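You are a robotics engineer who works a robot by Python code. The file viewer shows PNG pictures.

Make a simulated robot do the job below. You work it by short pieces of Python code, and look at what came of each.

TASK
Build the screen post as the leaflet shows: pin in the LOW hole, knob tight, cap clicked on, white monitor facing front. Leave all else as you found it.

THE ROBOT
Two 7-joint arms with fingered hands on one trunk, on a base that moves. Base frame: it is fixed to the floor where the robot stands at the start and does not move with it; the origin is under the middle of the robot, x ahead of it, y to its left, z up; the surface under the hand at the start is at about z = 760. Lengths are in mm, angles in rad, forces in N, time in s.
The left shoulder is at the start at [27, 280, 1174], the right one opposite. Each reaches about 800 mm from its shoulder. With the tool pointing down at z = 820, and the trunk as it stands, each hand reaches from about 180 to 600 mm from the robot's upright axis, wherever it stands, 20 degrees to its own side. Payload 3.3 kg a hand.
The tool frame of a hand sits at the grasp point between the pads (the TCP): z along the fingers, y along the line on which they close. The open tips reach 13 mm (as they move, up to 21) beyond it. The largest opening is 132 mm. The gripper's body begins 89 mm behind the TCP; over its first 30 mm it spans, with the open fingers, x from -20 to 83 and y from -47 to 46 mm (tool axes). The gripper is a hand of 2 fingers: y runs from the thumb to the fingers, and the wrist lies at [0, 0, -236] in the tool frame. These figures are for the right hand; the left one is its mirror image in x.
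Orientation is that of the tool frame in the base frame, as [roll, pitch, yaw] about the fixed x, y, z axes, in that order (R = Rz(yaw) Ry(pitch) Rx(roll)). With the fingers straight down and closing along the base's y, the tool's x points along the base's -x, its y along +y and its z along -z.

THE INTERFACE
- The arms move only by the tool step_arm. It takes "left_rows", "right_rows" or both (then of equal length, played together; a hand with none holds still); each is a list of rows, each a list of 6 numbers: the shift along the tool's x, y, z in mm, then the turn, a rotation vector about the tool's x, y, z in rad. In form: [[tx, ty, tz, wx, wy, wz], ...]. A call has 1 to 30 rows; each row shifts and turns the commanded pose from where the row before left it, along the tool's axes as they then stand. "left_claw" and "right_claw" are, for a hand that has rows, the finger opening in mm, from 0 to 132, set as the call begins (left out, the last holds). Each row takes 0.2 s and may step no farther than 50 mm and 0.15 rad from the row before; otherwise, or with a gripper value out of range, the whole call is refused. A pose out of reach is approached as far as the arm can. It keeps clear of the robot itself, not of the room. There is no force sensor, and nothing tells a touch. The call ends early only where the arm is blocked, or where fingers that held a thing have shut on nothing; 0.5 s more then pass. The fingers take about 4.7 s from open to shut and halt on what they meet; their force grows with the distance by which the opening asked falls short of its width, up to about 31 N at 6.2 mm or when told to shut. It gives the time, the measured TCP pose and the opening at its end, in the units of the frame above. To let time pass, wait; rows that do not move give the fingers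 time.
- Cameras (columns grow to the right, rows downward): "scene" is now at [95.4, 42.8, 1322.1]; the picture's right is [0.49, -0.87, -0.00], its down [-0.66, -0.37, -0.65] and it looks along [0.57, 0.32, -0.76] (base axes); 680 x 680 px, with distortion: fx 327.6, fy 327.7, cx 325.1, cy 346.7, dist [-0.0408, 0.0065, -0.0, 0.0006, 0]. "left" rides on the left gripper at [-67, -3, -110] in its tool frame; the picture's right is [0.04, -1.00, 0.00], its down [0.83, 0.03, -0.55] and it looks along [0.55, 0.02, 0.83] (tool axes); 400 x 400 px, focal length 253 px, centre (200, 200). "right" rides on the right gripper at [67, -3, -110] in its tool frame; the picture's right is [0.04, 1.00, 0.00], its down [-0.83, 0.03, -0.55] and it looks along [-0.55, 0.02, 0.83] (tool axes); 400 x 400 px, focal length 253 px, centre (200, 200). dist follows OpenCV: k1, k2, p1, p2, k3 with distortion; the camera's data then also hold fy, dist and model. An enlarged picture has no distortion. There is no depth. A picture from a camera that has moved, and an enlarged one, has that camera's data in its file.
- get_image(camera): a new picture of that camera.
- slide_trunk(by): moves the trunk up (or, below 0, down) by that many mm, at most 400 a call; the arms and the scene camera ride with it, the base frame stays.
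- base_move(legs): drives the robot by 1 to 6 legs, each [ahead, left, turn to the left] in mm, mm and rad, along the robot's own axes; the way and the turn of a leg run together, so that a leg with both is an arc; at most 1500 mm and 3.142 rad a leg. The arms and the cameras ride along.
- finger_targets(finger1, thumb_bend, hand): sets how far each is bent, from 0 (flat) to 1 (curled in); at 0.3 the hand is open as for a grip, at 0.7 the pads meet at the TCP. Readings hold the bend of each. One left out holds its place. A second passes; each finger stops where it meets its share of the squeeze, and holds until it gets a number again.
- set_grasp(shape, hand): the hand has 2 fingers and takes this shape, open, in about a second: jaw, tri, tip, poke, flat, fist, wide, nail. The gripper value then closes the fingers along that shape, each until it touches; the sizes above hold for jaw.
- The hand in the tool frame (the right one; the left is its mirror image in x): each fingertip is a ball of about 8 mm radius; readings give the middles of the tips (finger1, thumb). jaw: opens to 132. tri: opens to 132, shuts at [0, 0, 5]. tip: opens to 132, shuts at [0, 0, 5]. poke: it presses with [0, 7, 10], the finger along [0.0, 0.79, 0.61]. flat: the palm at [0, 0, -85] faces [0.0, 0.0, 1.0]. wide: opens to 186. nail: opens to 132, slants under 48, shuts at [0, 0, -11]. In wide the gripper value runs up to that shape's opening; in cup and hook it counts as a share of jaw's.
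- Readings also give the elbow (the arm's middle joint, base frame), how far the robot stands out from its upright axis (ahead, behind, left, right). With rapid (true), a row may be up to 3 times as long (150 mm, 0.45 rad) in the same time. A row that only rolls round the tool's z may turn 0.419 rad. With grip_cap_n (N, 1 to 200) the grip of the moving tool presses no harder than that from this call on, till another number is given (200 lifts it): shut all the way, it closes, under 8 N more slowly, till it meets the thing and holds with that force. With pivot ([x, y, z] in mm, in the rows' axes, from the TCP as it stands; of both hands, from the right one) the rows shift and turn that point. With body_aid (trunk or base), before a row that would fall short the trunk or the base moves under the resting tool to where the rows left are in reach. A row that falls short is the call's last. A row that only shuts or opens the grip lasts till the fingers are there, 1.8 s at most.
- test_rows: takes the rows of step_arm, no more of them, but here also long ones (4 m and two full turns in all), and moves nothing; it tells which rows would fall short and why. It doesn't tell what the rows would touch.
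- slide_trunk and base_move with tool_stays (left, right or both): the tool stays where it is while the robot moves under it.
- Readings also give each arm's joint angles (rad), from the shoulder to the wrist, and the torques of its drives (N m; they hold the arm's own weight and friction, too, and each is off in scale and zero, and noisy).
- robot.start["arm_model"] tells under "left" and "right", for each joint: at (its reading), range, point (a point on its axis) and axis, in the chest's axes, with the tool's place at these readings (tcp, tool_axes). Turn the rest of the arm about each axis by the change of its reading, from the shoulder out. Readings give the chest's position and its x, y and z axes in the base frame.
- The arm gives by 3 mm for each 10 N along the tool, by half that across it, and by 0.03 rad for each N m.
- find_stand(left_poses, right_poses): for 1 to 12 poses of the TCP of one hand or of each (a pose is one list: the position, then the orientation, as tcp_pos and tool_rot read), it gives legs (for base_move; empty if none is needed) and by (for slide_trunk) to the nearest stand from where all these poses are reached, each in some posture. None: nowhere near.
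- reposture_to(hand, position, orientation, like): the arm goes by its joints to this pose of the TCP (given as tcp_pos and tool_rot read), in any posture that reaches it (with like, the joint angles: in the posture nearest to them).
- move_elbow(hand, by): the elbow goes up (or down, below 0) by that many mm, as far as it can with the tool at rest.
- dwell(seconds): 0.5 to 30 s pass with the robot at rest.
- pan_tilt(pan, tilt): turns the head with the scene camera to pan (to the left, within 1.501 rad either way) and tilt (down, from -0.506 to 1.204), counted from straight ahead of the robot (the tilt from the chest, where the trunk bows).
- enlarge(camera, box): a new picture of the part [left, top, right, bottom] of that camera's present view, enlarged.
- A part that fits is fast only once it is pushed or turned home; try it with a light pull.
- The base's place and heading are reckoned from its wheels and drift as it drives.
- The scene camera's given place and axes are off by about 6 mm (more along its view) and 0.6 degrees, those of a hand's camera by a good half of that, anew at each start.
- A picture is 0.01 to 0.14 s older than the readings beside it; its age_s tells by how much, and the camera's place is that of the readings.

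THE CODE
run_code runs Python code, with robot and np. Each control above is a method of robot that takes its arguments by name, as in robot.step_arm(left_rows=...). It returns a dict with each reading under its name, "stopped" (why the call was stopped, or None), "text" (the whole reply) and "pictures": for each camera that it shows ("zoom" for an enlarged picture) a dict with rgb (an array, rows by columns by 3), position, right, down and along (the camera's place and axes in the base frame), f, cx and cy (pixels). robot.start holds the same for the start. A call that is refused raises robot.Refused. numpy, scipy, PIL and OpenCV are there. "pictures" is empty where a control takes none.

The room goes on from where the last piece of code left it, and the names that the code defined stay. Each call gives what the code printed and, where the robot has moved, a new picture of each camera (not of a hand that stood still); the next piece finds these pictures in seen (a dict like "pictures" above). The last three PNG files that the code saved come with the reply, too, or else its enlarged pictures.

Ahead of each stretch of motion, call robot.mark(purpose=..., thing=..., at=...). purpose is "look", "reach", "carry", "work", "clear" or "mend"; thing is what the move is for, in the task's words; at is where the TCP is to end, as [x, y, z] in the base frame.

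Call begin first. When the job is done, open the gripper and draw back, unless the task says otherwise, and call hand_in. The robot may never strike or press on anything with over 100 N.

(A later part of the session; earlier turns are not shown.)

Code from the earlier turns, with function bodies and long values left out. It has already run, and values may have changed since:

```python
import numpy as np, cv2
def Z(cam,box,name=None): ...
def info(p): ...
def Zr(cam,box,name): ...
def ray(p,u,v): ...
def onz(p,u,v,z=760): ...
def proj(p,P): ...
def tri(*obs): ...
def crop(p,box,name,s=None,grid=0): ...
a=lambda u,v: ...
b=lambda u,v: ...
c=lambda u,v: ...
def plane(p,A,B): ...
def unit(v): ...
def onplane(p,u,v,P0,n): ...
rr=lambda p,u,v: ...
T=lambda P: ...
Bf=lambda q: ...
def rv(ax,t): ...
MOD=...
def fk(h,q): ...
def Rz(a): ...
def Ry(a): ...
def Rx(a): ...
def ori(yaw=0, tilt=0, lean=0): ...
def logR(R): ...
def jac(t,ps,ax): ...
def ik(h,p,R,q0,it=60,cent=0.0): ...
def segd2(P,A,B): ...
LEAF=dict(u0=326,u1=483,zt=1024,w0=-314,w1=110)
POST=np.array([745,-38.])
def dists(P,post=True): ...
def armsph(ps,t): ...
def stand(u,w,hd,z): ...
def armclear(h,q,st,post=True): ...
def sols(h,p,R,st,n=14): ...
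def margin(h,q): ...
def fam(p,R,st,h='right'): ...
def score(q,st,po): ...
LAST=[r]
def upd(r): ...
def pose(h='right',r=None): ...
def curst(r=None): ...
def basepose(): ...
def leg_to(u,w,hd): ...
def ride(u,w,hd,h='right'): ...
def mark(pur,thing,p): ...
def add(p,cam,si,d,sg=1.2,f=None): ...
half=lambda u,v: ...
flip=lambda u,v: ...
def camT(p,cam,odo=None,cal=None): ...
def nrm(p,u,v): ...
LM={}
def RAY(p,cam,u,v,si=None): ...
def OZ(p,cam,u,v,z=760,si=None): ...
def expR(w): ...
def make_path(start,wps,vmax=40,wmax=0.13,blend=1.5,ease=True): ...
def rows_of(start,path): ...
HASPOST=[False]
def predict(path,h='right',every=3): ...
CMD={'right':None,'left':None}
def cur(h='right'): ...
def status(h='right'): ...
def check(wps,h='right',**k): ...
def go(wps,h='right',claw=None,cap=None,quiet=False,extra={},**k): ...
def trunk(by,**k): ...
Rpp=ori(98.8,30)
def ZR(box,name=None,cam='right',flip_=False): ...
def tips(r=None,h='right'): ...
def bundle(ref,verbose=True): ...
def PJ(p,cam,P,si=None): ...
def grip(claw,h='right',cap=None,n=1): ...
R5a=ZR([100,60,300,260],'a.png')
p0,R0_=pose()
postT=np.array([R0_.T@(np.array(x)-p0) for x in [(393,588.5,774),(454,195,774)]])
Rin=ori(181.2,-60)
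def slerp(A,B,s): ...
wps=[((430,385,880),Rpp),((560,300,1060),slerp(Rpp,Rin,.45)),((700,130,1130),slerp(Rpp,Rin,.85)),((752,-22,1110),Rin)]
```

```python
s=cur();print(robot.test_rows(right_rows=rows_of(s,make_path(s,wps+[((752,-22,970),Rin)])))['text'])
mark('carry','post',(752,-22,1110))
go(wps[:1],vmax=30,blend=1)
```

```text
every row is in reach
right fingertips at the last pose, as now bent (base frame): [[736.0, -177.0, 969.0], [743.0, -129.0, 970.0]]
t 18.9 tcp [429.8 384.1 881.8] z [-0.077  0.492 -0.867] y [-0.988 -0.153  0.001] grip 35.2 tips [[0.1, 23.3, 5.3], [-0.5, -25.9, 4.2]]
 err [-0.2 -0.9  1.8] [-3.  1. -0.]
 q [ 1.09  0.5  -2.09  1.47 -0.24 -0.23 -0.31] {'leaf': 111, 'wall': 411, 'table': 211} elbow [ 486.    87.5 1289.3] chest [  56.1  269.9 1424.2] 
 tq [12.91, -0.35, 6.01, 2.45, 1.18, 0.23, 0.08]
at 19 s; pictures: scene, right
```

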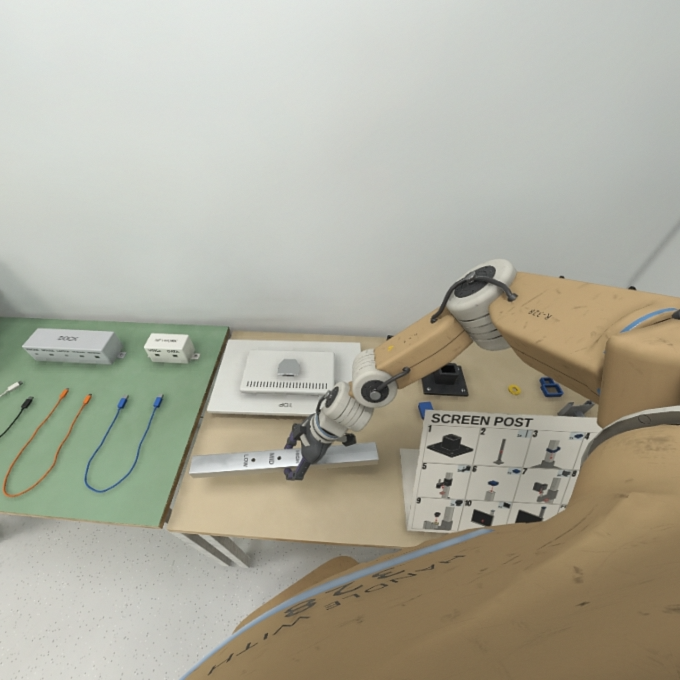

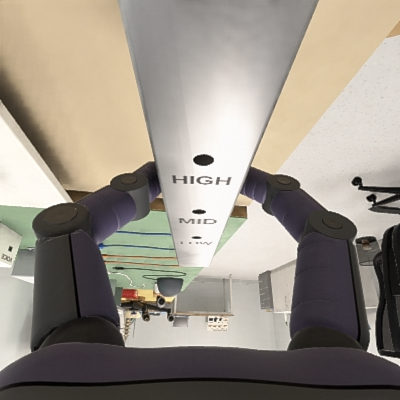

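```python
go(wps[1:],vmax=36,wmax=.11)
R6a=ZR([150,210,250,310],'a.png',flip_=True)
R6b=ZR([100,100,300,300],'b.png',flip_=True)
S6a=Z('scene',[390,290,510,410],'c.png')
```

```text
t 24.9 tcp [ 751.1  -24.8 1111.1] z [ 0.866  0.013 -0.5  ] y [ 0.015 -1.    -0.001] grip 35.0 tips [[0.1, 23.3, 5.3], [-0.5, -25.9, 4.2]]
 err [-0.9 -2.8  1.1] [ 1.  0. -6.]
 q [ 1.54  1.62 -2.31  1.89  0.23 -0.79 -2.91] {'leaf': 159, 'wall': 303, 'table': 384} elbow [ 408.1 -183.9 1406.6] chest [  56.1  266.3 1423.4] 
 tq [6.33, 0.45, 7.17, 0.97, 1.87, -0.34, 0.07]
at 25 s; pictures: scene, right, a.png, b.png, c.png
```

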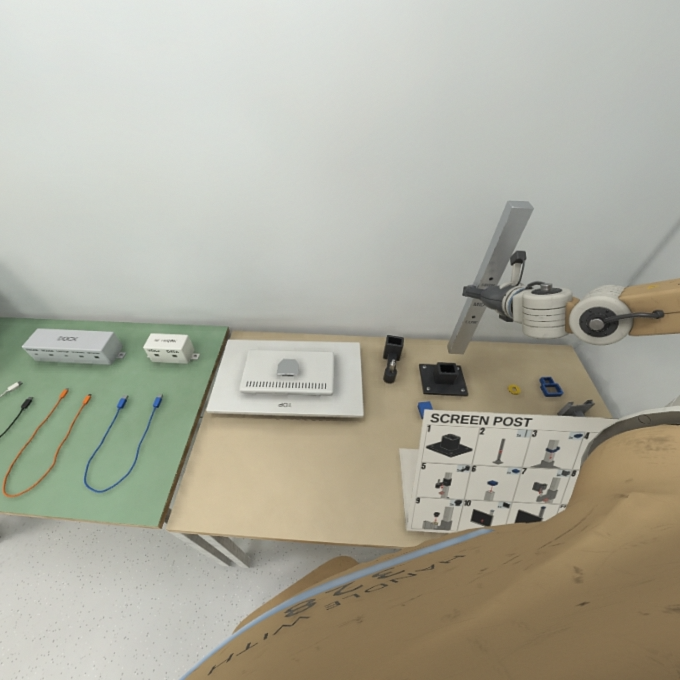

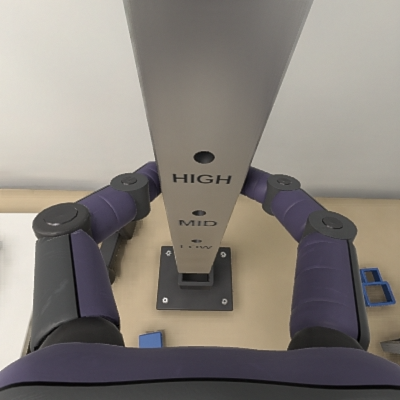

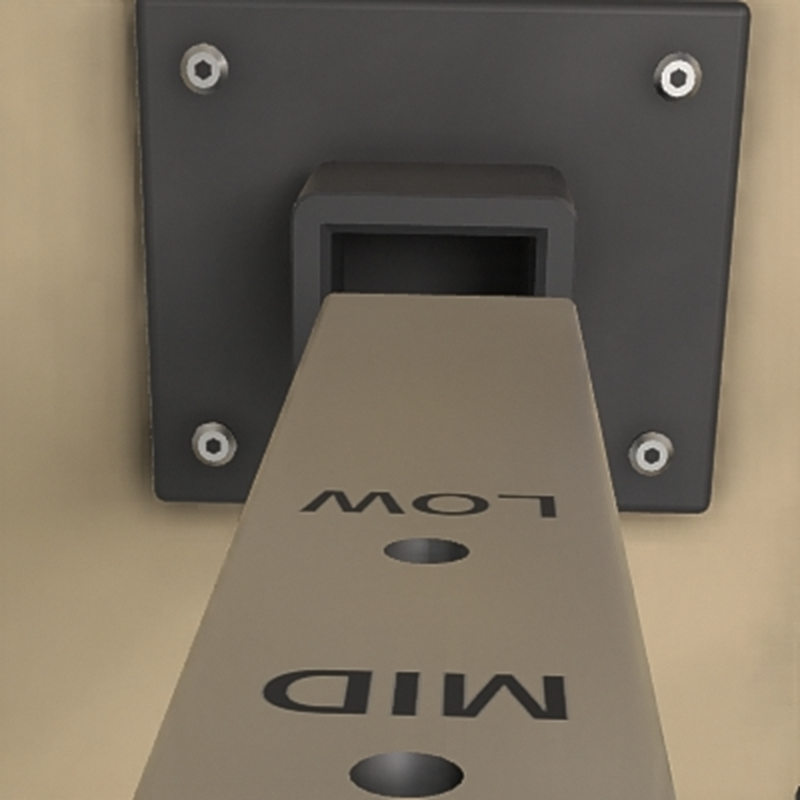

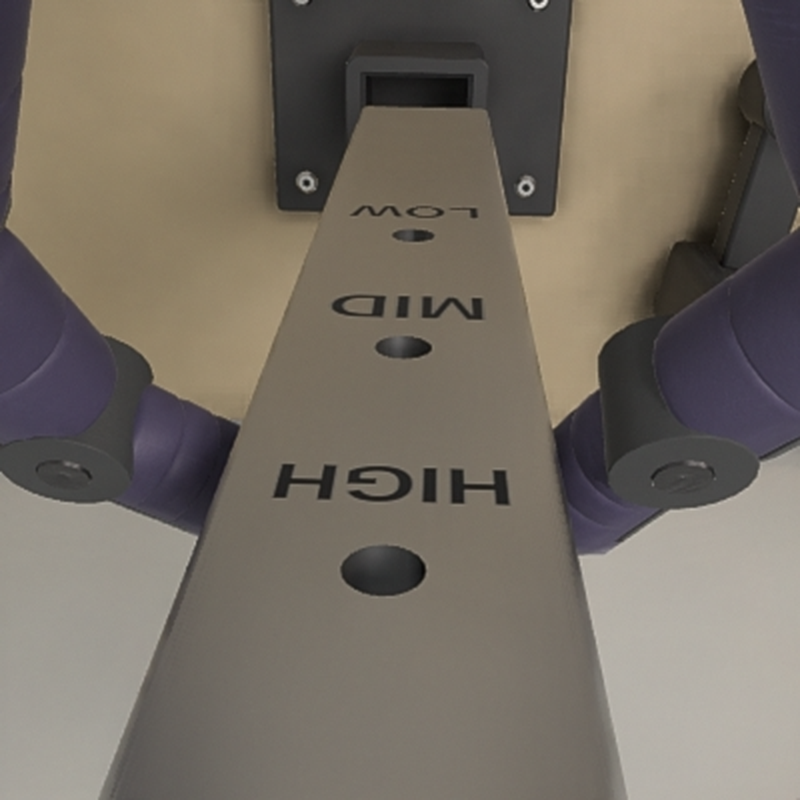

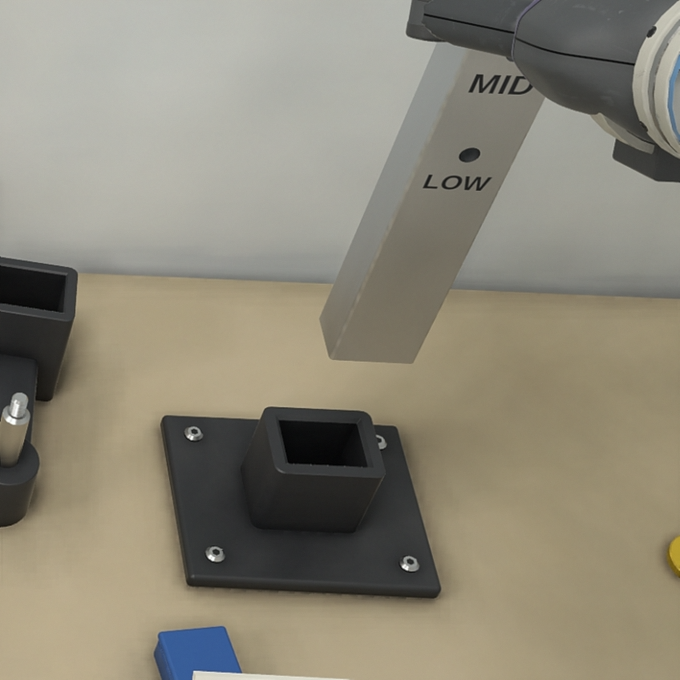

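```python
S6b=Z('scene',[425,335,480,390],'a.png')
S6c=Z('scene',[445,190,560,305],'b.png')
R6c=ZR([330,255,400,325],'c.png')
R6d=ZR([120,300,190,370])
```

```text
at 25 s; pictures: a.png, b.png, c.png
```

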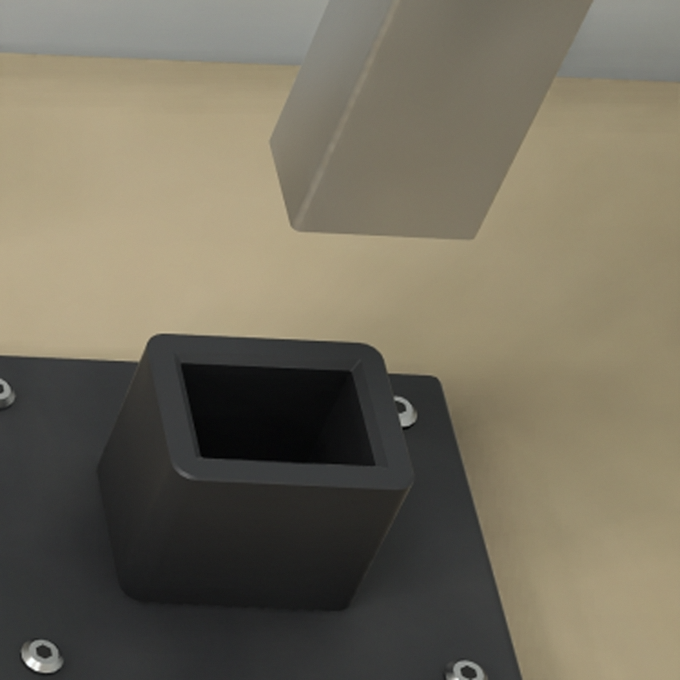

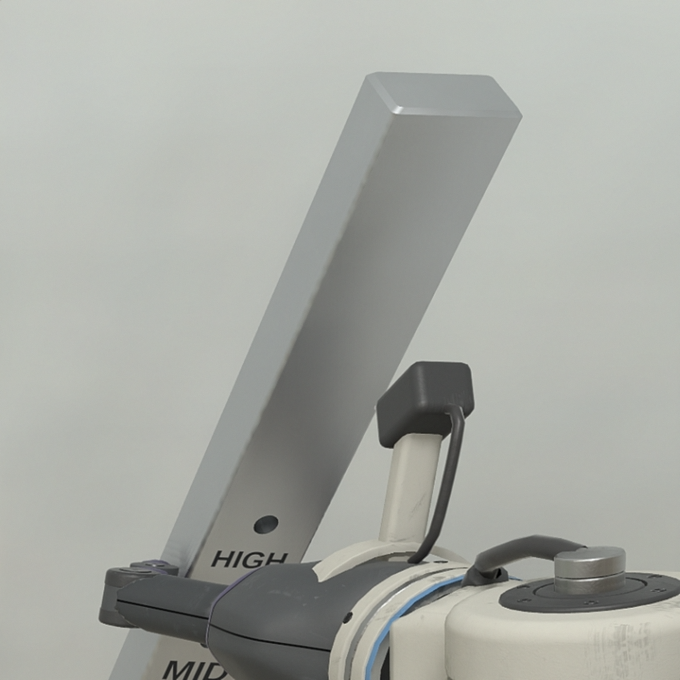

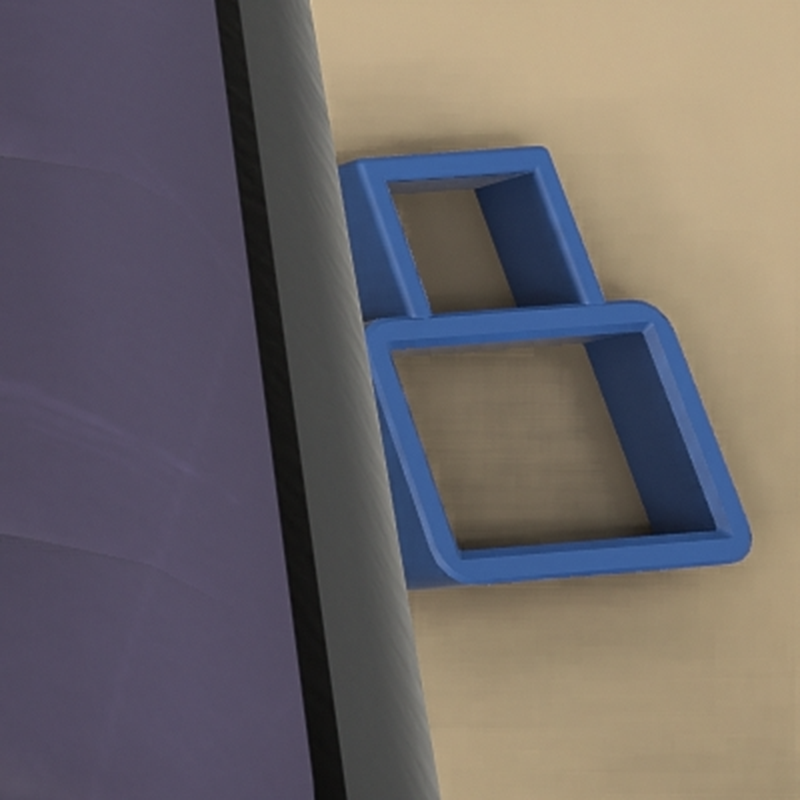

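```python
add(R6a,'right',1,dict(bFR=(203,69),bFL=(678,77),bBR=(213,444),bBL=(651,454),kFR=(320,222),kFL=(548,227),q6R=(326,293),q6L=(574,298),LOW6=(426,551)),1,flip)
add(R6b,'right',1,dict(HIGH6=(383,570)),1,flip)
add(S6b,'scene',1,dict(kFR=(389,467),kFL=(194,459),q6L=(293,231),q6R=(476,240)),2)
add(S6a,'scene',1,dict(bBL=(194,432),bBR=(379,441),bFL=(215,552.5),bFR=(409.5,562.5),LOW6=(469,155),stud=(20,398),capBL=(158,632),capBR=(224,626)),1)
add(S6c,'scene',1,dict(HIGH6=(266,524)),1)
add(R6c,'right',1,dict(cBL=(358,158),cBR=(549,146)),2,half)
bundle(1,['bFL','bFR','bBL','bBR','kFL','kFR','q6L','q6R','LOW6','HIGH6','cBL','cBR','pBN0','pTN0'])
zk=(LM['kFL'][2]+LM['kFR'][2])/2
print([OZ(S6b,'scene',*uv,zk) for uv in [(174,355),(361,361),(389,467),(194,459)]])
zb=(LM['q6L'][2]+LM['q6R'][2])/2
print(OZ(S6b,'scene',268,138,zb))
b_=(LM['q6L']+LM['q6R'])/2;print(b_,unit(LM['HIGH6']-b_),unit(LM['HIGH6']-LM['LOW6']))
print([OZ(S6c,'scene',*uv,zb+396) for uv in [(393,115),(524,118),(363,75),(492,78)]])
```

```text
rms 0.5161916491909424 {'scene': array([-1.1, -0.2, 10.2,  7.7, -7.5, -7.2]), 'right': array([-2.3,  3.9, -7.5, -4.6,  0.7,  2. ]), 'left': array([ 0., -0., -0.,  0.,  0.,  0.])} {0: array([2.293, 3.088, 0.011])}
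bFL [716.   23.9 773.2]; bFR [717.9 -75.8 773.5]; bBL [795.5  25.5 773.7]; bBR [797.  -74.2 774.5]; kFL [740.3  -3.2 820.6]; kFR [740.8 -47.4 821.8]; q6L [738.6  -2.  904.9]; q6R [739.3 -40.8 905.1]; LOW6 [ 739.5  -22.1 1038.8]; HIGH6 [ 738.4  -22.5 1149.9]; cBL [ 780.9 -322.1  776.9]; cBR [ 784.1 -353.6  776.5]; pBN0 [373.7 583.7 760.4]; pTN0 [434.3 190.6 762.9]; 
[array([771.2,  -2.8, 821.2]), array([773. , -46.9, 821.2]), array([741.4, -47.7, 821.2]), array([740.1,  -2.8, 821.2])]
[765.8  -1.  905. ]
[738.974 -21.413 905.007] [-0.003 -0.005  1.   ] [-0.01  -0.003  1.   ]
[array([ 742.2,   -5.3, 1301. ]), array([ 743.4,  -45. , 1301. ]), array([ 769.9,   -4.1, 1301. ]), array([ 771. ,  -44.5, 1301. ])]
at 25 s; pictures: none, as the robot has not moved
```

```python
def rel(d,w=(0,0,0),h='right',about=None):
    p,R=cur(h);Q=expR(np.array(w,float))
    if about is not None:p=np.array(about)+Q@(p-np.array(about))
    return (p+np.array(d,float),Q@R)
def TRI(*obs):
    A=np.zeros((3,3));b=np.zeros(3);L=[]
    for o_ in obs:
        o,d=RAY(*o_);M=np.eye(3)-np.outer(d,d);A+=M;b+=M@o;L.append((M,o))
    X=np.linalg.solve(A,b);return X.round(1),round(max(float(np.linalg.norm(M@(X-o))) for M,o in L),2)
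tg=rel((4.2,-2.8,-77),(-.006,0,0));mark('carry','post',tg[0]-[0,0,58])
go([tg],vmax=25,blend=1)
R7a=ZR([160,235,230,305],'a.png')
S7b=Z('scene',[425,335,480,390],'b.png')
```

```text
t 26.6 tcp [ 753.6  -26.7 1033.9] z [ 0.865  0.011 -0.502] y [ 0.015 -1.     0.005] grip 35.0 tips [[0.1, 23.3, 5.3], [-0.5, -25.9, 4.2]]
 err [-2.6 -1.9  0.9] [ 1.  2. -6.]
 q [ 1.14  1.37 -2.26  1.63  0.5  -0.77 -2.8 ] {'leaf': 89, 'wall': 300, 'table': 307} elbow [ 448.  -141.9 1373.1] chest [  56.2  266.4 1423. ] 
 tq [7.42, 5.65, 5.56, -0.38, 1.87, -0.5, 0.12]
at 27 s; pictures: scene, right, a.png, b.png
```

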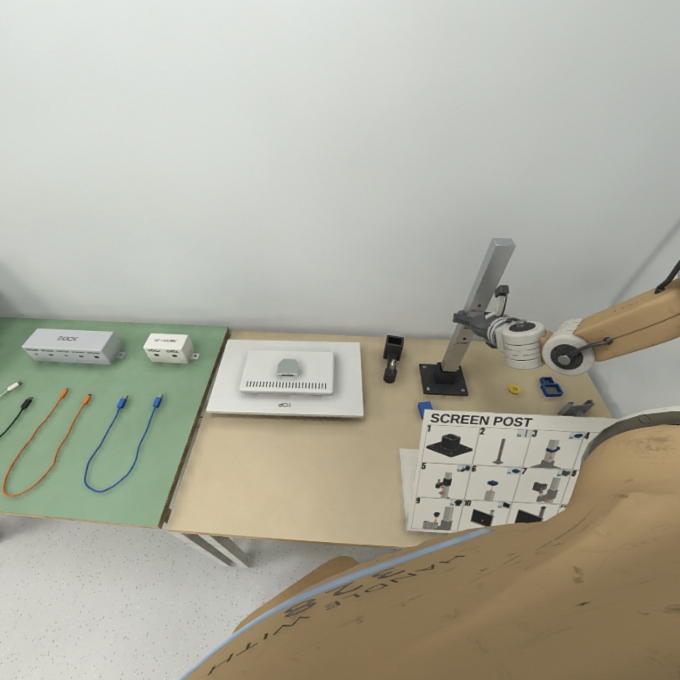

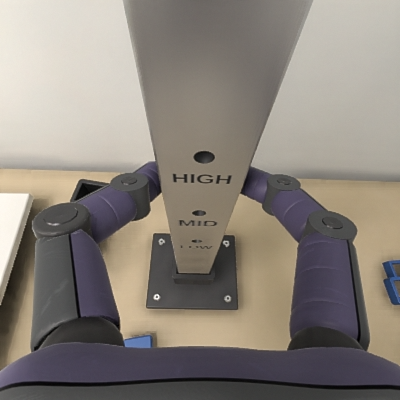

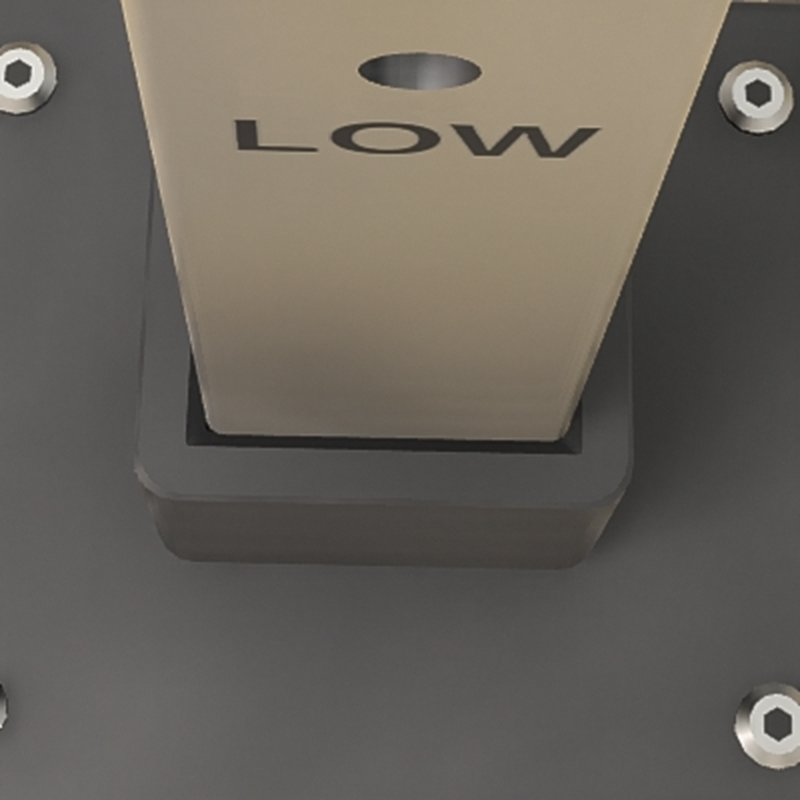

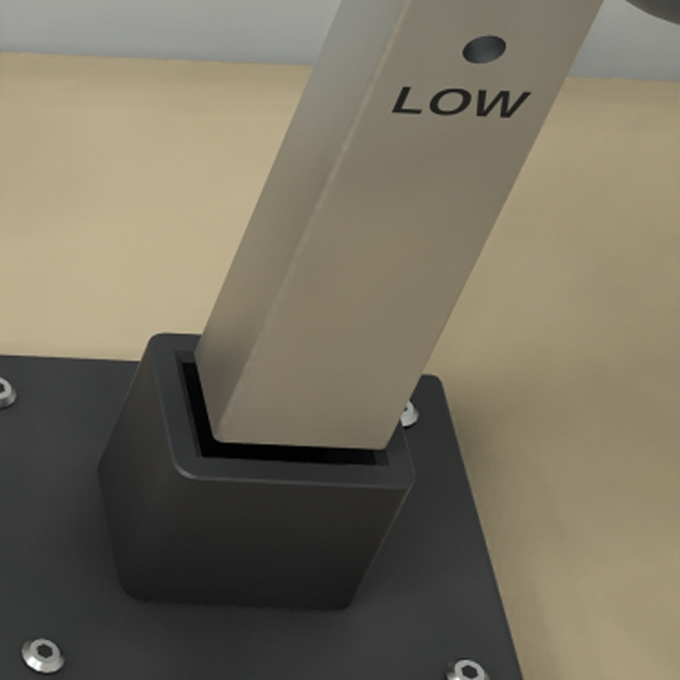

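```python
go([rel((2.2,.3,-3)),rel((2.2,.3,-24))],vmax=10,blend=.5)
e=pose()[0]-CMD['right'][0]
if e[2]<2.2:
    go([rel((0,0,-33))],vmax=10,blend=.5)
S8b=Z('scene',[425,335,480,390],'b.png')
```

```text
t 27.8 tcp [ 756.9  -27.5 1010.4] z [ 0.865  0.011 -0.502] y [ 0.015 -1.     0.005] grip 35.0 tips [[0.1, 23.3, 5.3], [-0.5, -25.9, 4.2]]
 err [-1.5 -3.   1.4] [ 1.  2. -6.]
 q [ 1.07  1.28 -2.26  1.52  0.53 -0.76 -2.73] {'leaf': 70, 'wall': 297, 'table': 283} elbow [ 458.  -125.3 1358.2] chest [  56.4  266.5 1423. ] 
 tq [7.5, 5.71, 4.86, -0.49, 1.72, -0.61, 0.13]
t 29.0 tcp [756.5 -25.7 978.1] z [ 0.867  0.01  -0.498] y [ 0.014 -1.     0.006] grip 35.1 tips [[0.1, 23.3, 5.3], [-0.5, -25.9, 4.2]]
 err [-1.9 -1.2  2.1] [ 0. -2. -6.]
 q [ 0.97  1.18 -2.26  1.38  0.56 -0.75 -2.64] {'leaf': 44, 'wall': 297, 'table': 251} elbow [ 463.7 -103.8 1336. ] chest [  55.   267.1 1422.9] 
 tq [6.18, 5.12, 3.24, -0.49, 0.82, -0.16, 0.15]
at 29 s; pictures: scene, right, b.png
```

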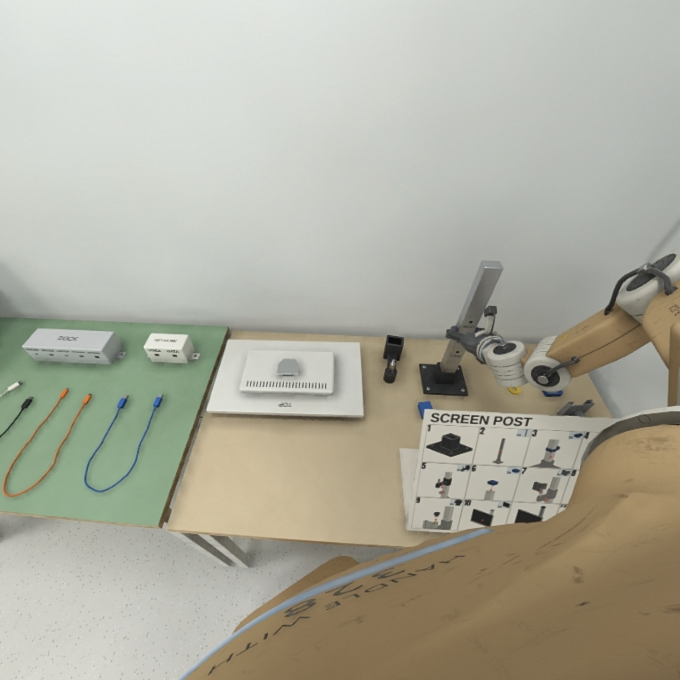

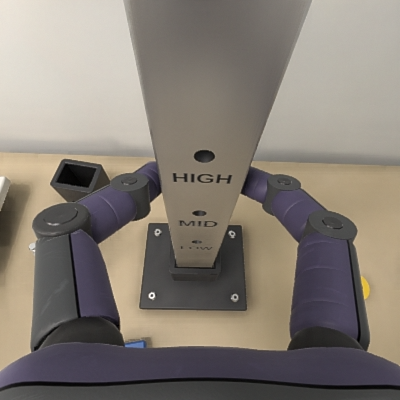

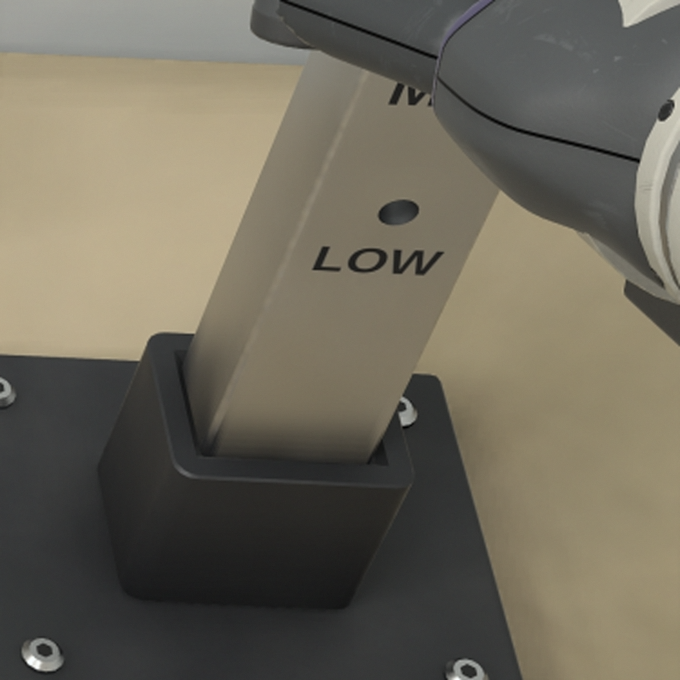

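```python
tg=rel((0,0,-5));mark('work','post',tg[0])
go([tg],vmax=3,ease=False)
R8a=ZR([130,200,260,330],'a.png')
S8b=Z('scene',[425,335,480,390],'b.png')
```

```text
t 29.8 tcp [756.1 -25.7 977.6] z [ 0.87   0.006 -0.492] y [ 0.009 -1.     0.005] grip 35.3 tips [[0.6, 24.3, 5.1], [-0.5, -25.9, 4.2]]
 err [-2.3 -1.2  6.6] [  1.  -9. -12.]
 q [ 0.96  1.17 -2.26  1.36  0.56 -0.76 -2.63] {'leaf': 42, 'wall': 298, 'table': 250} elbow [ 463.  -103.5 1332. ] chest [  53.   267.  1422.8] 
 tq [2.91, 3.67, 0.77, 1.82, -0.88, 0.86, 0.04]
at 30 s; pictures: scene, a.png, b.png
```

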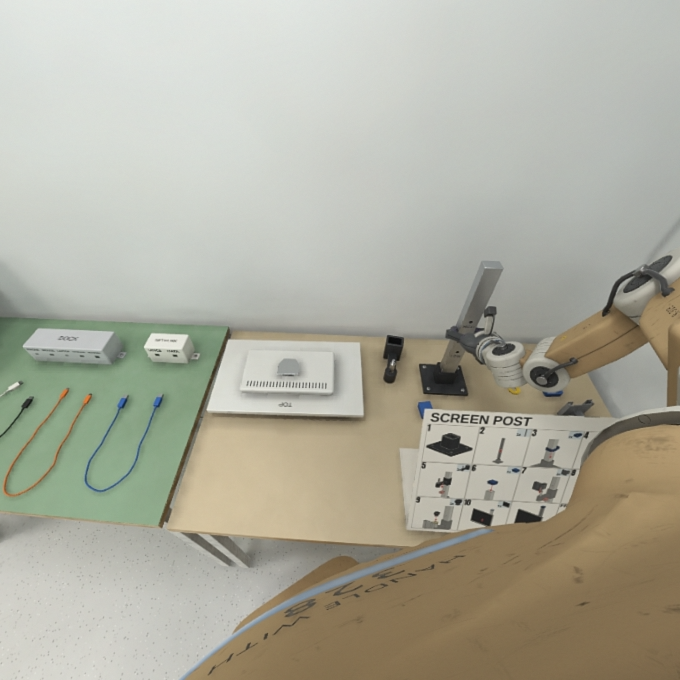

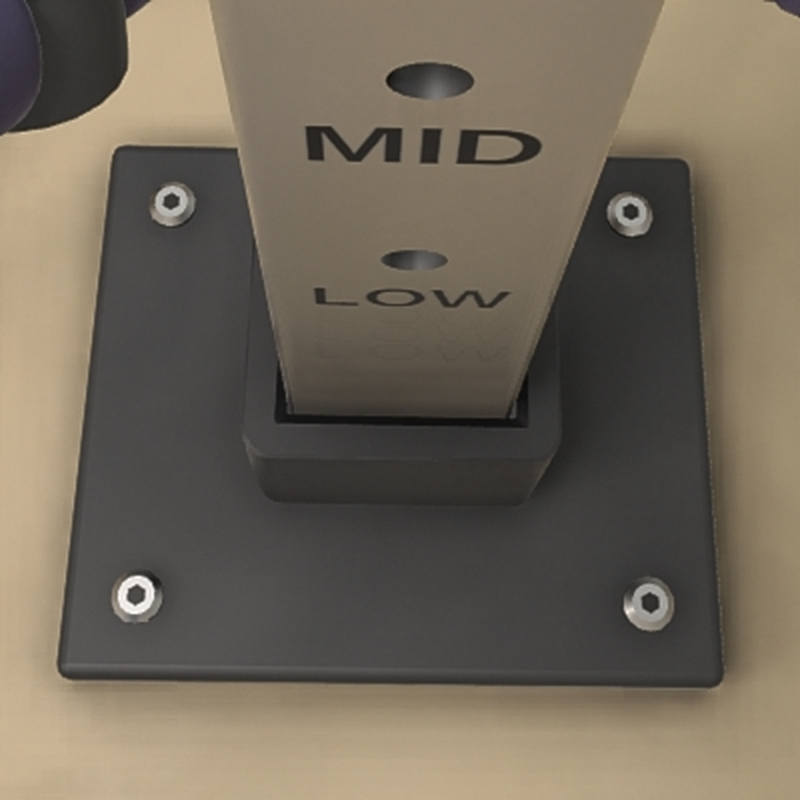

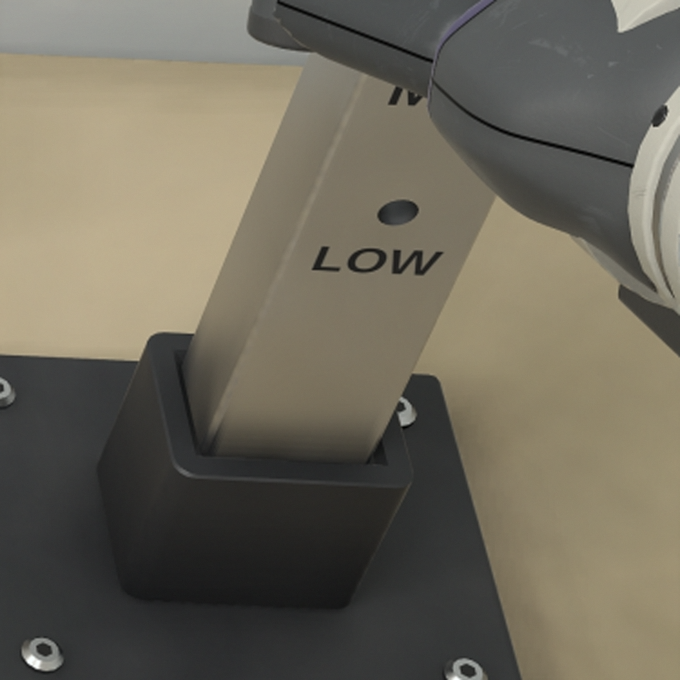

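```python
add(R8a,'right',1,dict(bBL=(171,201),bBR=(630,212),bFL=(136,596),bFR=(650,602),LOW8=(414,260)),1,half)
add(S8b,'scene',1,dict(LOW8=(398,212),bFL=(43,651)),2)
bundle(1,['bFL','bFR','bBL','bBR','kFL','kFR','LOW8','cBL','cBR','lTL','lTR','lBL','wash','stud','aFL','aFR','aBL','aBR','hL','hR'])
H=lambda p,u,v:(p,'right',*half(u,v))
print('plate top',TRI(H(R8a,58,667),(S6a,'scene',186,578)),TRI(H(R8a,723,674),(S6a,'scene',441,589)),TRI(H(R8a,114,146),(S6a,'scene',162,416)))
zc=777
print('clip',[OZ(*H(R6c,*uv),zc) for uv in [(383,339),(652,322),(732,540),(453,563)]],[OZ(*H(R6c,*uv),zc) for uv in [(405,450),(715,430),(520,307),(600,573)]])
for z in (760,762,764):print(z,OZ(*H(R6c,584,343),z),OZ(*H(R6c,476,189),z))
print(OZ(*H(R6c,642,333),zc-2),OZ(*H(R6c,534,171),zc))
LEAF.update(u0=338,u1=497,zt=1024,w0=-305,w1=119);POST[:]=[756,-25];HASPOST[0]=True
def dists(P,post=True):
    L=LEAF;Q=P[:,[0,2]]
    d2=np.minimum(segd2(Q,(L['u0'],760),(L['u1'],L['zt'])),segd2(Q,(L['u1']+38,760),(L['u1'],L['zt'])))
    ins=(Q[:,0]<L['u1'])&((Q[:,1]-760)<(Q[:,0]-L['u0'])*(L['zt']-760)/(L['u1']-L['u0']));d2[ins]=0
    dw=np.maximum(0,np.maximum(L['w0']-P[:,1],P[:,1]-L['w1']))
    o=dict(leaf=np.hypot(d2,dw),wall=np.minimum(P[:,1]+545,975-P[:,0]),table=np.hypot(np.maximum(0,298-P[:,0]),np.maximum(0,P[:,2]-762)))
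    if post:o['post']=np.linalg.norm(np.maximum(0,np.abs(P-[POST[0],POST[1],970])-[13,19,200]),axis=1)
    return o
def nullpush(h,q,g=0.02):
    lo,hi=MOD[h]['rng'].T;t,Rr,ps,ax=fk(h,q);n=np.linalg.svd(jac(t,ps,ax))[2][-1]
    gr=np.maximum(0,.35-(q-lo))-np.maximum(0,.35-(hi-q));return q+n*np.clip((n@gr)*.5,-.08,.08)
def sim(st,q,wps,h='right',every=4,show=True):
    C,CR=st;t,R,_,_=fk(h,q);path=make_path((C+CR@t,CR@R),wps,ease=False);worst={};nb=0;mm=9
    for i,(p,R) in enumerate(path):
        q,ok=ik(h,CR.T@(p-C),CR.T@R,nullpush(h,np.array(q,float)));c_,e_=armclear(h,q,st,HASPOST[0]);nb+=not ok;mm=min(mm,margin(h,q))
        for k,v in c_.items():worst[k]=min(v,worst.get(k,999))
        if show and (i%every==every-1 or i==len(path)-1):print(' ',i+1,ok,p.round(),q.round(2),c_,e_.round())
    print('  worst',worst,'fails',nb,'margin',round(mm,2),'end',q.round(2));return q
Rc=ori(6,35)
wps=[((700,-27,1030),CMD['right'][1]),((600,-130,1120),Rc)]
q1=sim(curst(),LAST[0]['right_joint angles'],wps)
for z in (1290,1330):
    st=stand(115,100,34,z);print(z)
    q2=sim(st,q1,[((735,-343,850),Rc),((737,-343,775),Rc)],show=False)
    q3=sim(st,q2,[((737,-343,900),Rc),((745,-150,1215),ori(1,35)),((753,-25,1200),ori(1,35)),((753,-25,835),ori(1,35))])
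```

```text
rms 0.5328744527823128 {'scene': array([-0.9,  0.2, 10.4,  8.1, -7.8, -7.4]), 'right': array([-2.1,  4.1, -7.5, -4.3,  0.4,  1.8]), 'left': array([ 0., -0.,  0.,  0.,  0., -0.])} {0: array([2.542, 3.176, 0.011])}
bFL [715.8  24.3 773.8]; bFR [718.1 -75.5 773.6]; bBL [795.6  25.9 774.2]; bBR [797.3 -73.7 774.5]; kFL [740.2  -3.2 820.6]; kFR [740.8 -47.4 821.9]; LOW8 [744.1 -24.3 907. ]; cBL [ 780.7 -321.5  777.7]; cBR [ 784.  -353.   777.3]; lTL [ 488.6  118.5 1023.3]; lTR [ 497.  -303.1 1022.1]; lBL [336.5 116.3 763.5]; wash [ 738.7 -233.7  765.1]; stud [751.2 135.  847.7]; aFL [832.5 151.4 825.1]; aFR [823.2  98.6 828. ]; aBL [867.6 146.3 830. ]; aBR [860.3  94.8 831.2]; hL [ 651.2 -333.3  825.5]; hR [ 666.2 -406.1  821.3]; 
plate top (array([703.3,  39.4, 767.2]), 0.15) (array([706. , -90.1, 769.2]), 0.39) (array([809.8,  41. , 769.4]), 0.17)
clip [array([ 753.5, -319. ,  777. ]), array([ 757.7, -361.8,  777. ]), array([ 726.7, -364.7,  777. ]), array([ 721.9, -321.4,  777. ])] [array([ 737.5, -318.3,  777. ]), array([ 742.2, -366.9,  777. ]), array([ 759.1, -341.7,  777. ]), array([ 721.4, -343.3,  777. ])]
760 [ 756.9 -362.7  760. ] [ 780.4 -351.6  760. ]
762 [ 756.6 -361.2  762. ] [ 780.  -350.2  762. ]
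764 [ 756.3 -359.7  764. ] [ 779.5 -348.8  764. ]
[ 756.3 -361.3  775. ] [ 780.  -349.7  777. ]
  4 True [ 691.  -36. 1038.] [ 1.02  1.41 -2.26  1.84  0.76 -0.93 -2.76] {'leaf': 66, 'wall': 323, 'table': 310, 'post': 138} [ 435. -156. 1372.]
  8 True [ 675.  -53. 1053.] [ 1.05  1.53 -2.15  1.98  0.53 -1.03 -2.22] {'leaf': 83, 'wall': 305, 'table': 333, 'post': 148} [ 419. -175. 1391.]
  12 True [ 658.  -70. 1068.] [ 1.17  1.67 -2.04  2.08 -0.   -1.04 -1.45] {'leaf': 105, 'wall': 283, 'table': 359, 'post': 154} [ 393. -196. 1413.]
  16 True [ 642.  -87. 1083.] [ 1.31  1.81 -1.94  2.13 -0.46 -0.9  -0.75] {'leaf': 130, 'wall': 266, 'table': 386, 'post': 162} [ 364. -214. 1424.]
  20 True [ 625. -104. 1098.] [ 1.39  1.95 -1.86  2.15 -0.65 -0.68 -0.26] {'leaf': 152, 'wall': 250, 'table': 411, 'post': 176} [ 326. -230. 1430.]
  24 True [ 608. -121. 1112.] [ 1.45  2.11 -1.8   2.13 -0.7  -0.44  0.11] {'leaf': 170, 'wall': 238, 'table': 431, 'post': 200} [ 282. -241. 1432.]
  26 True [ 600. -130. 1120.] [ 1.48  2.19 -1.79  2.11 -0.7  -0.32  0.29] {'leaf': 177, 'wall': 235, 'table': 438, 'post': 215} [ 258. -244. 1430.]
  worst {'leaf': 46, 'wall': 235, 'table': 275, 'post': 105} fails 0 margin 0.03 end [ 1.48  2.19 -1.79  2.11 -0.7  -0.32  0.29]
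1290
  worst {'leaf': 27, 'wall': 72, 'table': 93, 'post': 274} fails 0 margin 0.15 end [ 0.86  1.28 -2.41  1.06  0.42 -0.09  0.75]
  4 True [ 738. -326.  927.] [ 1.31  1.85 -1.94  1.66 -0.36 -0.15  0.26] {'leaf': 92, 'wall': 92, 'table': 246, 'post': 261} [ 406. -387. 1294.]
  8 True [ 741. -244. 1062.] [ 1.41  1.83 -1.34  1.97 -1.14 -0.31  0.61] {'leaf': 182, 'wall': 96, 'table': 380, 'post': 180} [ 413. -384. 1304.]
  12 True [ 745. -160. 1198.] [ 0.08  2.03  0.19  1.99 -1.31 -0.    1.09] {'leaf': 266, 'wall': 156, 'table': 458, 'post': 167} [ 449. -323. 1426.]
  16 True [ 753.  -25. 1190.] [-0.43  2.43  0.48  1.94 -1.09  0.05  1.5 ] {'leaf': 266, 'wall': 265, 'table': 458, 'post': 120} [ 490. -203. 1488.]
  20 True [ 753.  -25. 1032.] [-0.87  2.34  0.49  1.99 -0.91 -0.39  1.58] {'leaf': 171, 'wall': 265, 'table': 351, 'post': 33} [ 551. -185. 1407.]
  24 False [753. -25. 875.] [-1.08  2.51  0.07  1.9  -0.29 -0.48  1.54] {'leaf': 103, 'wall': 268, 'table': 248, 'post': 37} [ 570. -137. 1378.]
  25 False [753. -25. 835.] [-1.08  2.47  0.05  1.9  -0.25 -0.46  1.49] {'leaf': 99, 'wall': 271, 'table': 242, 'post': 42} [ 570. -148. 1374.]
  worst {'leaf': 46, 'wall': 88, 'table': 133, 'post': 33} fails 3 margin 0.02 end [-1.08  2.47  0.05  1.9  -0.25 -0.46  1.49]
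1330
  worst {'leaf': 20, 'wall': 72, 'table': 93, 'post': 274} fails 0 margin 0.14 end [ 0.61  1.1  -2.33  0.77  0.49 -0.06  0.92]
  4 True [ 738. -326.  927.] [ 1.25  1.74 -2.09  1.57 -0.16 -0.14  0.3 ] {'leaf': 92, 'wall': 104, 'table': 246, 'post': 261} [ 430. -376. 1324.]
  8 True [ 741. -244. 1062.] [ 1.42  1.83 -1.53  1.96 -0.96 -0.36  0.57] {'leaf': 182, 'wall': 96, 'table': 380, 'post': 180} [ 414. -384. 1338.]
  12 True [ 745. -160. 1198.] [-0.01  1.84  0.31  2.03 -1.43 -0.16  1.08] {'leaf': 295, 'wall': 146, 'table': 498, 'post': 167} [ 469. -334. 1416.]
  16 True [ 753.  -25. 1190.] [-0.54  2.37  0.51  1.98 -1.09 -0.08  1.54] {'leaf': 292, 'wall': 265, 'table': 498, 'post': 120} [ 509. -204. 1506.]
  20 True [ 753.  -25. 1032.] [-1.02  2.33  0.51  1.95 -0.85 -0.48  1.56] {'leaf': 171, 'wall': 265, 'table': 351, 'post': 33} [ 563. -178. 1421.]
  24 False [753. -25. 875.] [-1.08  2.47  0.05  1.9  -0.24 -0.46  1.48] {'leaf': 123, 'wall': 271, 'table': 281, 'post': 42} [ 570. -147. 1413.]
  25 False [753. -25. 835.] [-1.08  2.44  0.19  1.91 -0.46 -0.47  1.53] {'leaf': 128, 'wall': 271, 'table': 290, 'post': 40} [ 570. -153. 1411.]
  worst {'leaf': 46, 'wall': 93, 'table': 133, 'post': 33} fails 4 margin 0.02 end [-1.08  2.44  0.19  1.91 -0.46 -0.47  1.53]
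at 30 s; pictures: none, as the robot has not moved
```

```python
wps=[rel((-45,0,45)),((645,-130,1090),Rc)]
check(wps)
mark('clear','post',(645,-130,1090))
go([rel((0,0,5))],vmax=1.3,ease=False,claw=72)
```

```text
29 rows
3 True [ 725.  -26. 1004.] [ 1.02  1.28 -2.29  1.59  0.66 -0.84 -2.77] {'leaf': 45, 'wall': 337, 'table': 274, 'post': 105} [ 454. -128. 1352.]
6 True [ 705.  -37. 1025.] [ 1.03  1.37 -2.23  1.76  0.64 -0.93 -2.56] {'leaf': 61, 'wall': 332, 'table': 298, 'post': 123} [ 442. -148. 1367.]
9 True [ 697.  -50. 1034.] [ 1.04  1.45 -2.14  1.85  0.44 -0.99 -2.13] {'leaf': 75, 'wall': 319, 'table': 313, 'post': 126} [ 432. -161. 1380.]
12 True [ 689.  -63. 1043.] [ 1.09  1.54 -2.04  1.91  0.12 -1.   -1.62] {'leaf': 91, 'wall': 305, 'table': 330, 'post': 128} [ 420. -174. 1395.]
15 True [ 680.  -76. 1052.] [ 1.16  1.62 -1.96  1.95 -0.2  -0.93 -1.1 ] {'leaf': 107, 'wall': 293, 'table': 349, 'post': 128} [ 406. -187. 1408.]
18 True [ 672.  -89. 1061.] [ 1.23  1.7  -1.91  1.97 -0.4  -0.81 -0.67] {'leaf': 123, 'wall': 281, 'table': 367, 'post': 129} [ 389. -199. 1418.]
21 True [ 663. -102. 1070.] [ 1.29  1.79 -1.88  1.97 -0.5  -0.65 -0.33] {'leaf': 137, 'wall': 268, 'table': 383, 'post': 135} [ 368. -212. 1425.]
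24 True [ 655. -115. 1079.] [ 1.34  1.89 -1.86  1.95 -0.54 -0.48 -0.03] {'leaf': 148, 'wall': 256, 'table': 397, 'post': 147} [ 343. -223. 1430.]
27 True [ 647. -127. 1088.] [ 1.39  1.98 -1.87  1.92 -0.54 -0.33  0.23] {'leaf': 155, 'wall': 247, 'table': 407, 'post': 164} [ 318. -232. 1431.]
29 True [ 645. -130. 1090.] [ 1.41  2.   -1.87  1.91 -0.54 -0.29  0.28] {'leaf': 156, 'wall': 245, 'table': 408, 'post': 168} [ 312. -234. 1430.]
every row is in reach
right fingertips at the last pose, as now bent (base frame): [[616.0, -217.0, 1087.0], [611.0, -267.0, 1088.0]]
t 30.9 tcp [757.2 -26.2 976.5] z [ 0.866  0.012 -0.5  ] y [ 0.017 -1.     0.005] grip 72.5 tips [[0.9, 43.7, 5.3], [-0.2, -45.1, 4.9]]
 err [-1.2 -1.7  0.5] [ 1.  0. -4.]
 q [ 0.96  1.18 -2.26  1.37  0.56 -0.75 -2.64] {'leaf': 35, 'wall': 306, 'table': 249, 'post': 74} elbow [ 463.2 -103.4 1332.8] chest [  56.1  266.7 1423.3] 
 tq [6.76, 6.26, 3.14, -0.47, 0.79, -0.33, 0.13]
at 31 s; pictures: scene, right
```

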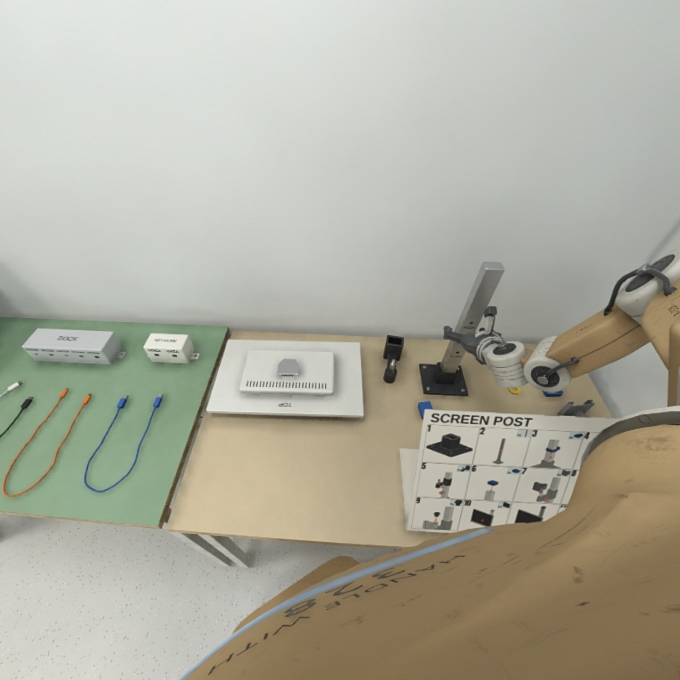

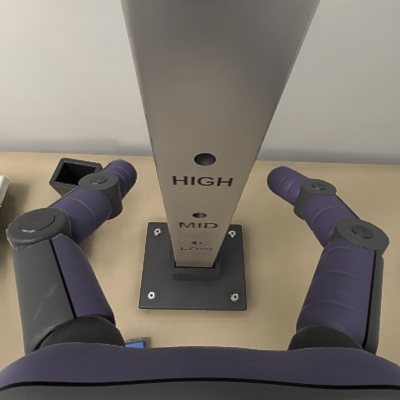

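```python
wps=[rel((-72,0,58)),((645,-130,1090),Rc)]
go(wps,wmax=.145)
S9=robot.get_image(camera='scene')['pictures']['scene']
S9a=Z('scene',[460,235,520,295],'a.png')
S9b=Z('scene',[405,285,520,400],'b.png')
```

```text
t 36.9 tcp [ 643.  -131.2 1091.7] z [ 0.569  0.056 -0.82 ] y [-0.1    0.995 -0.002] grip 72.2 tips [[0.9, 43.7, 5.3], [-0.2, -45.1, 4.9]]
 err [-2.  -1.2  1.7] [-2.  2. -4.]
 q [ 1.4   2.02 -1.87  1.92 -0.53 -0.29  0.28] {'leaf': 157, 'wall': 243, 'table': 410, 'post': 173} elbow [ 305.1 -233.8 1434.5] chest [  54.9  266.6 1423.9] 
 tq [-0.47, 1.51, 6.27, 0.73, 0.6, -0.12, 0.07]
at 37 s; pictures: scene, right, a.png, b.png
```

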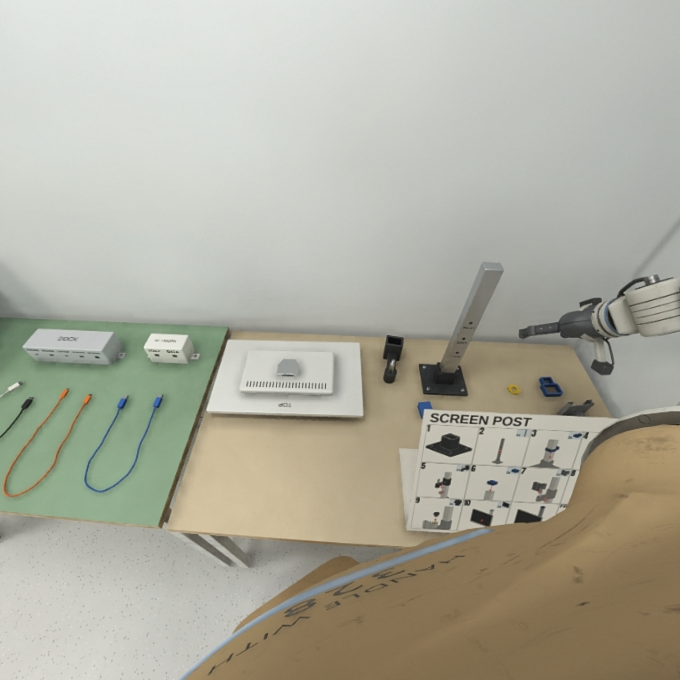

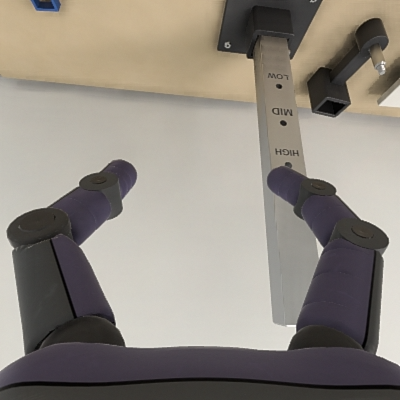

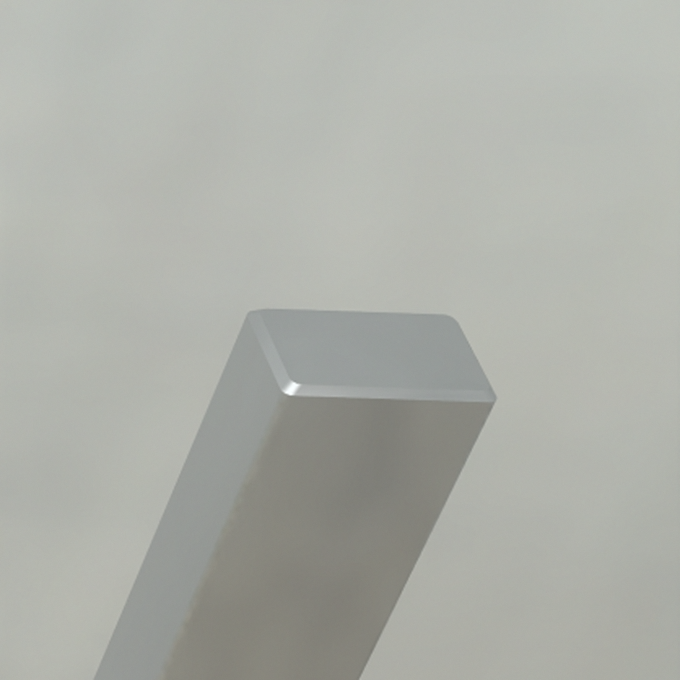

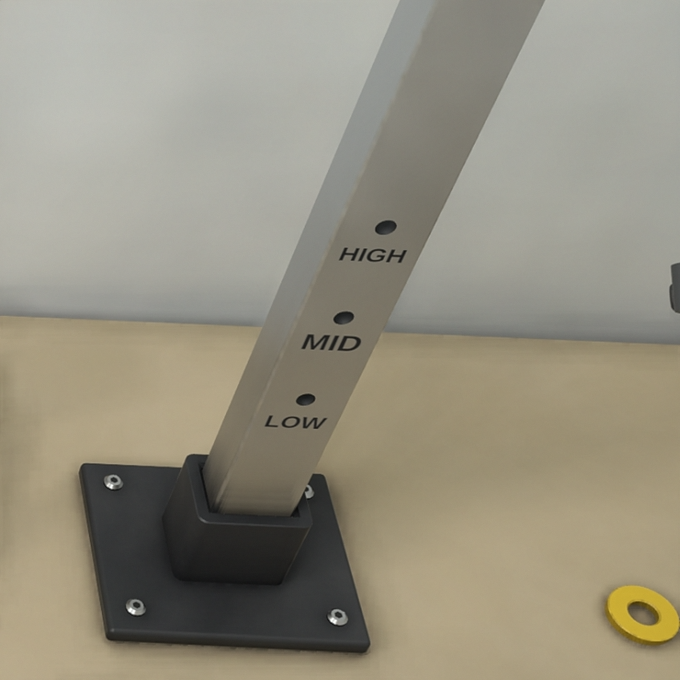

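```python
R9a=ZR([215,30,355,170],'a.png',flip_=True)
R9b=ZR([295,12,400,117],'b.png',flip_=True)
R9c=ZR([255,285,325,355],'c.png',flip_=True)
```

```text
at 37 s; pictures: a.png, b.png, c.png
```

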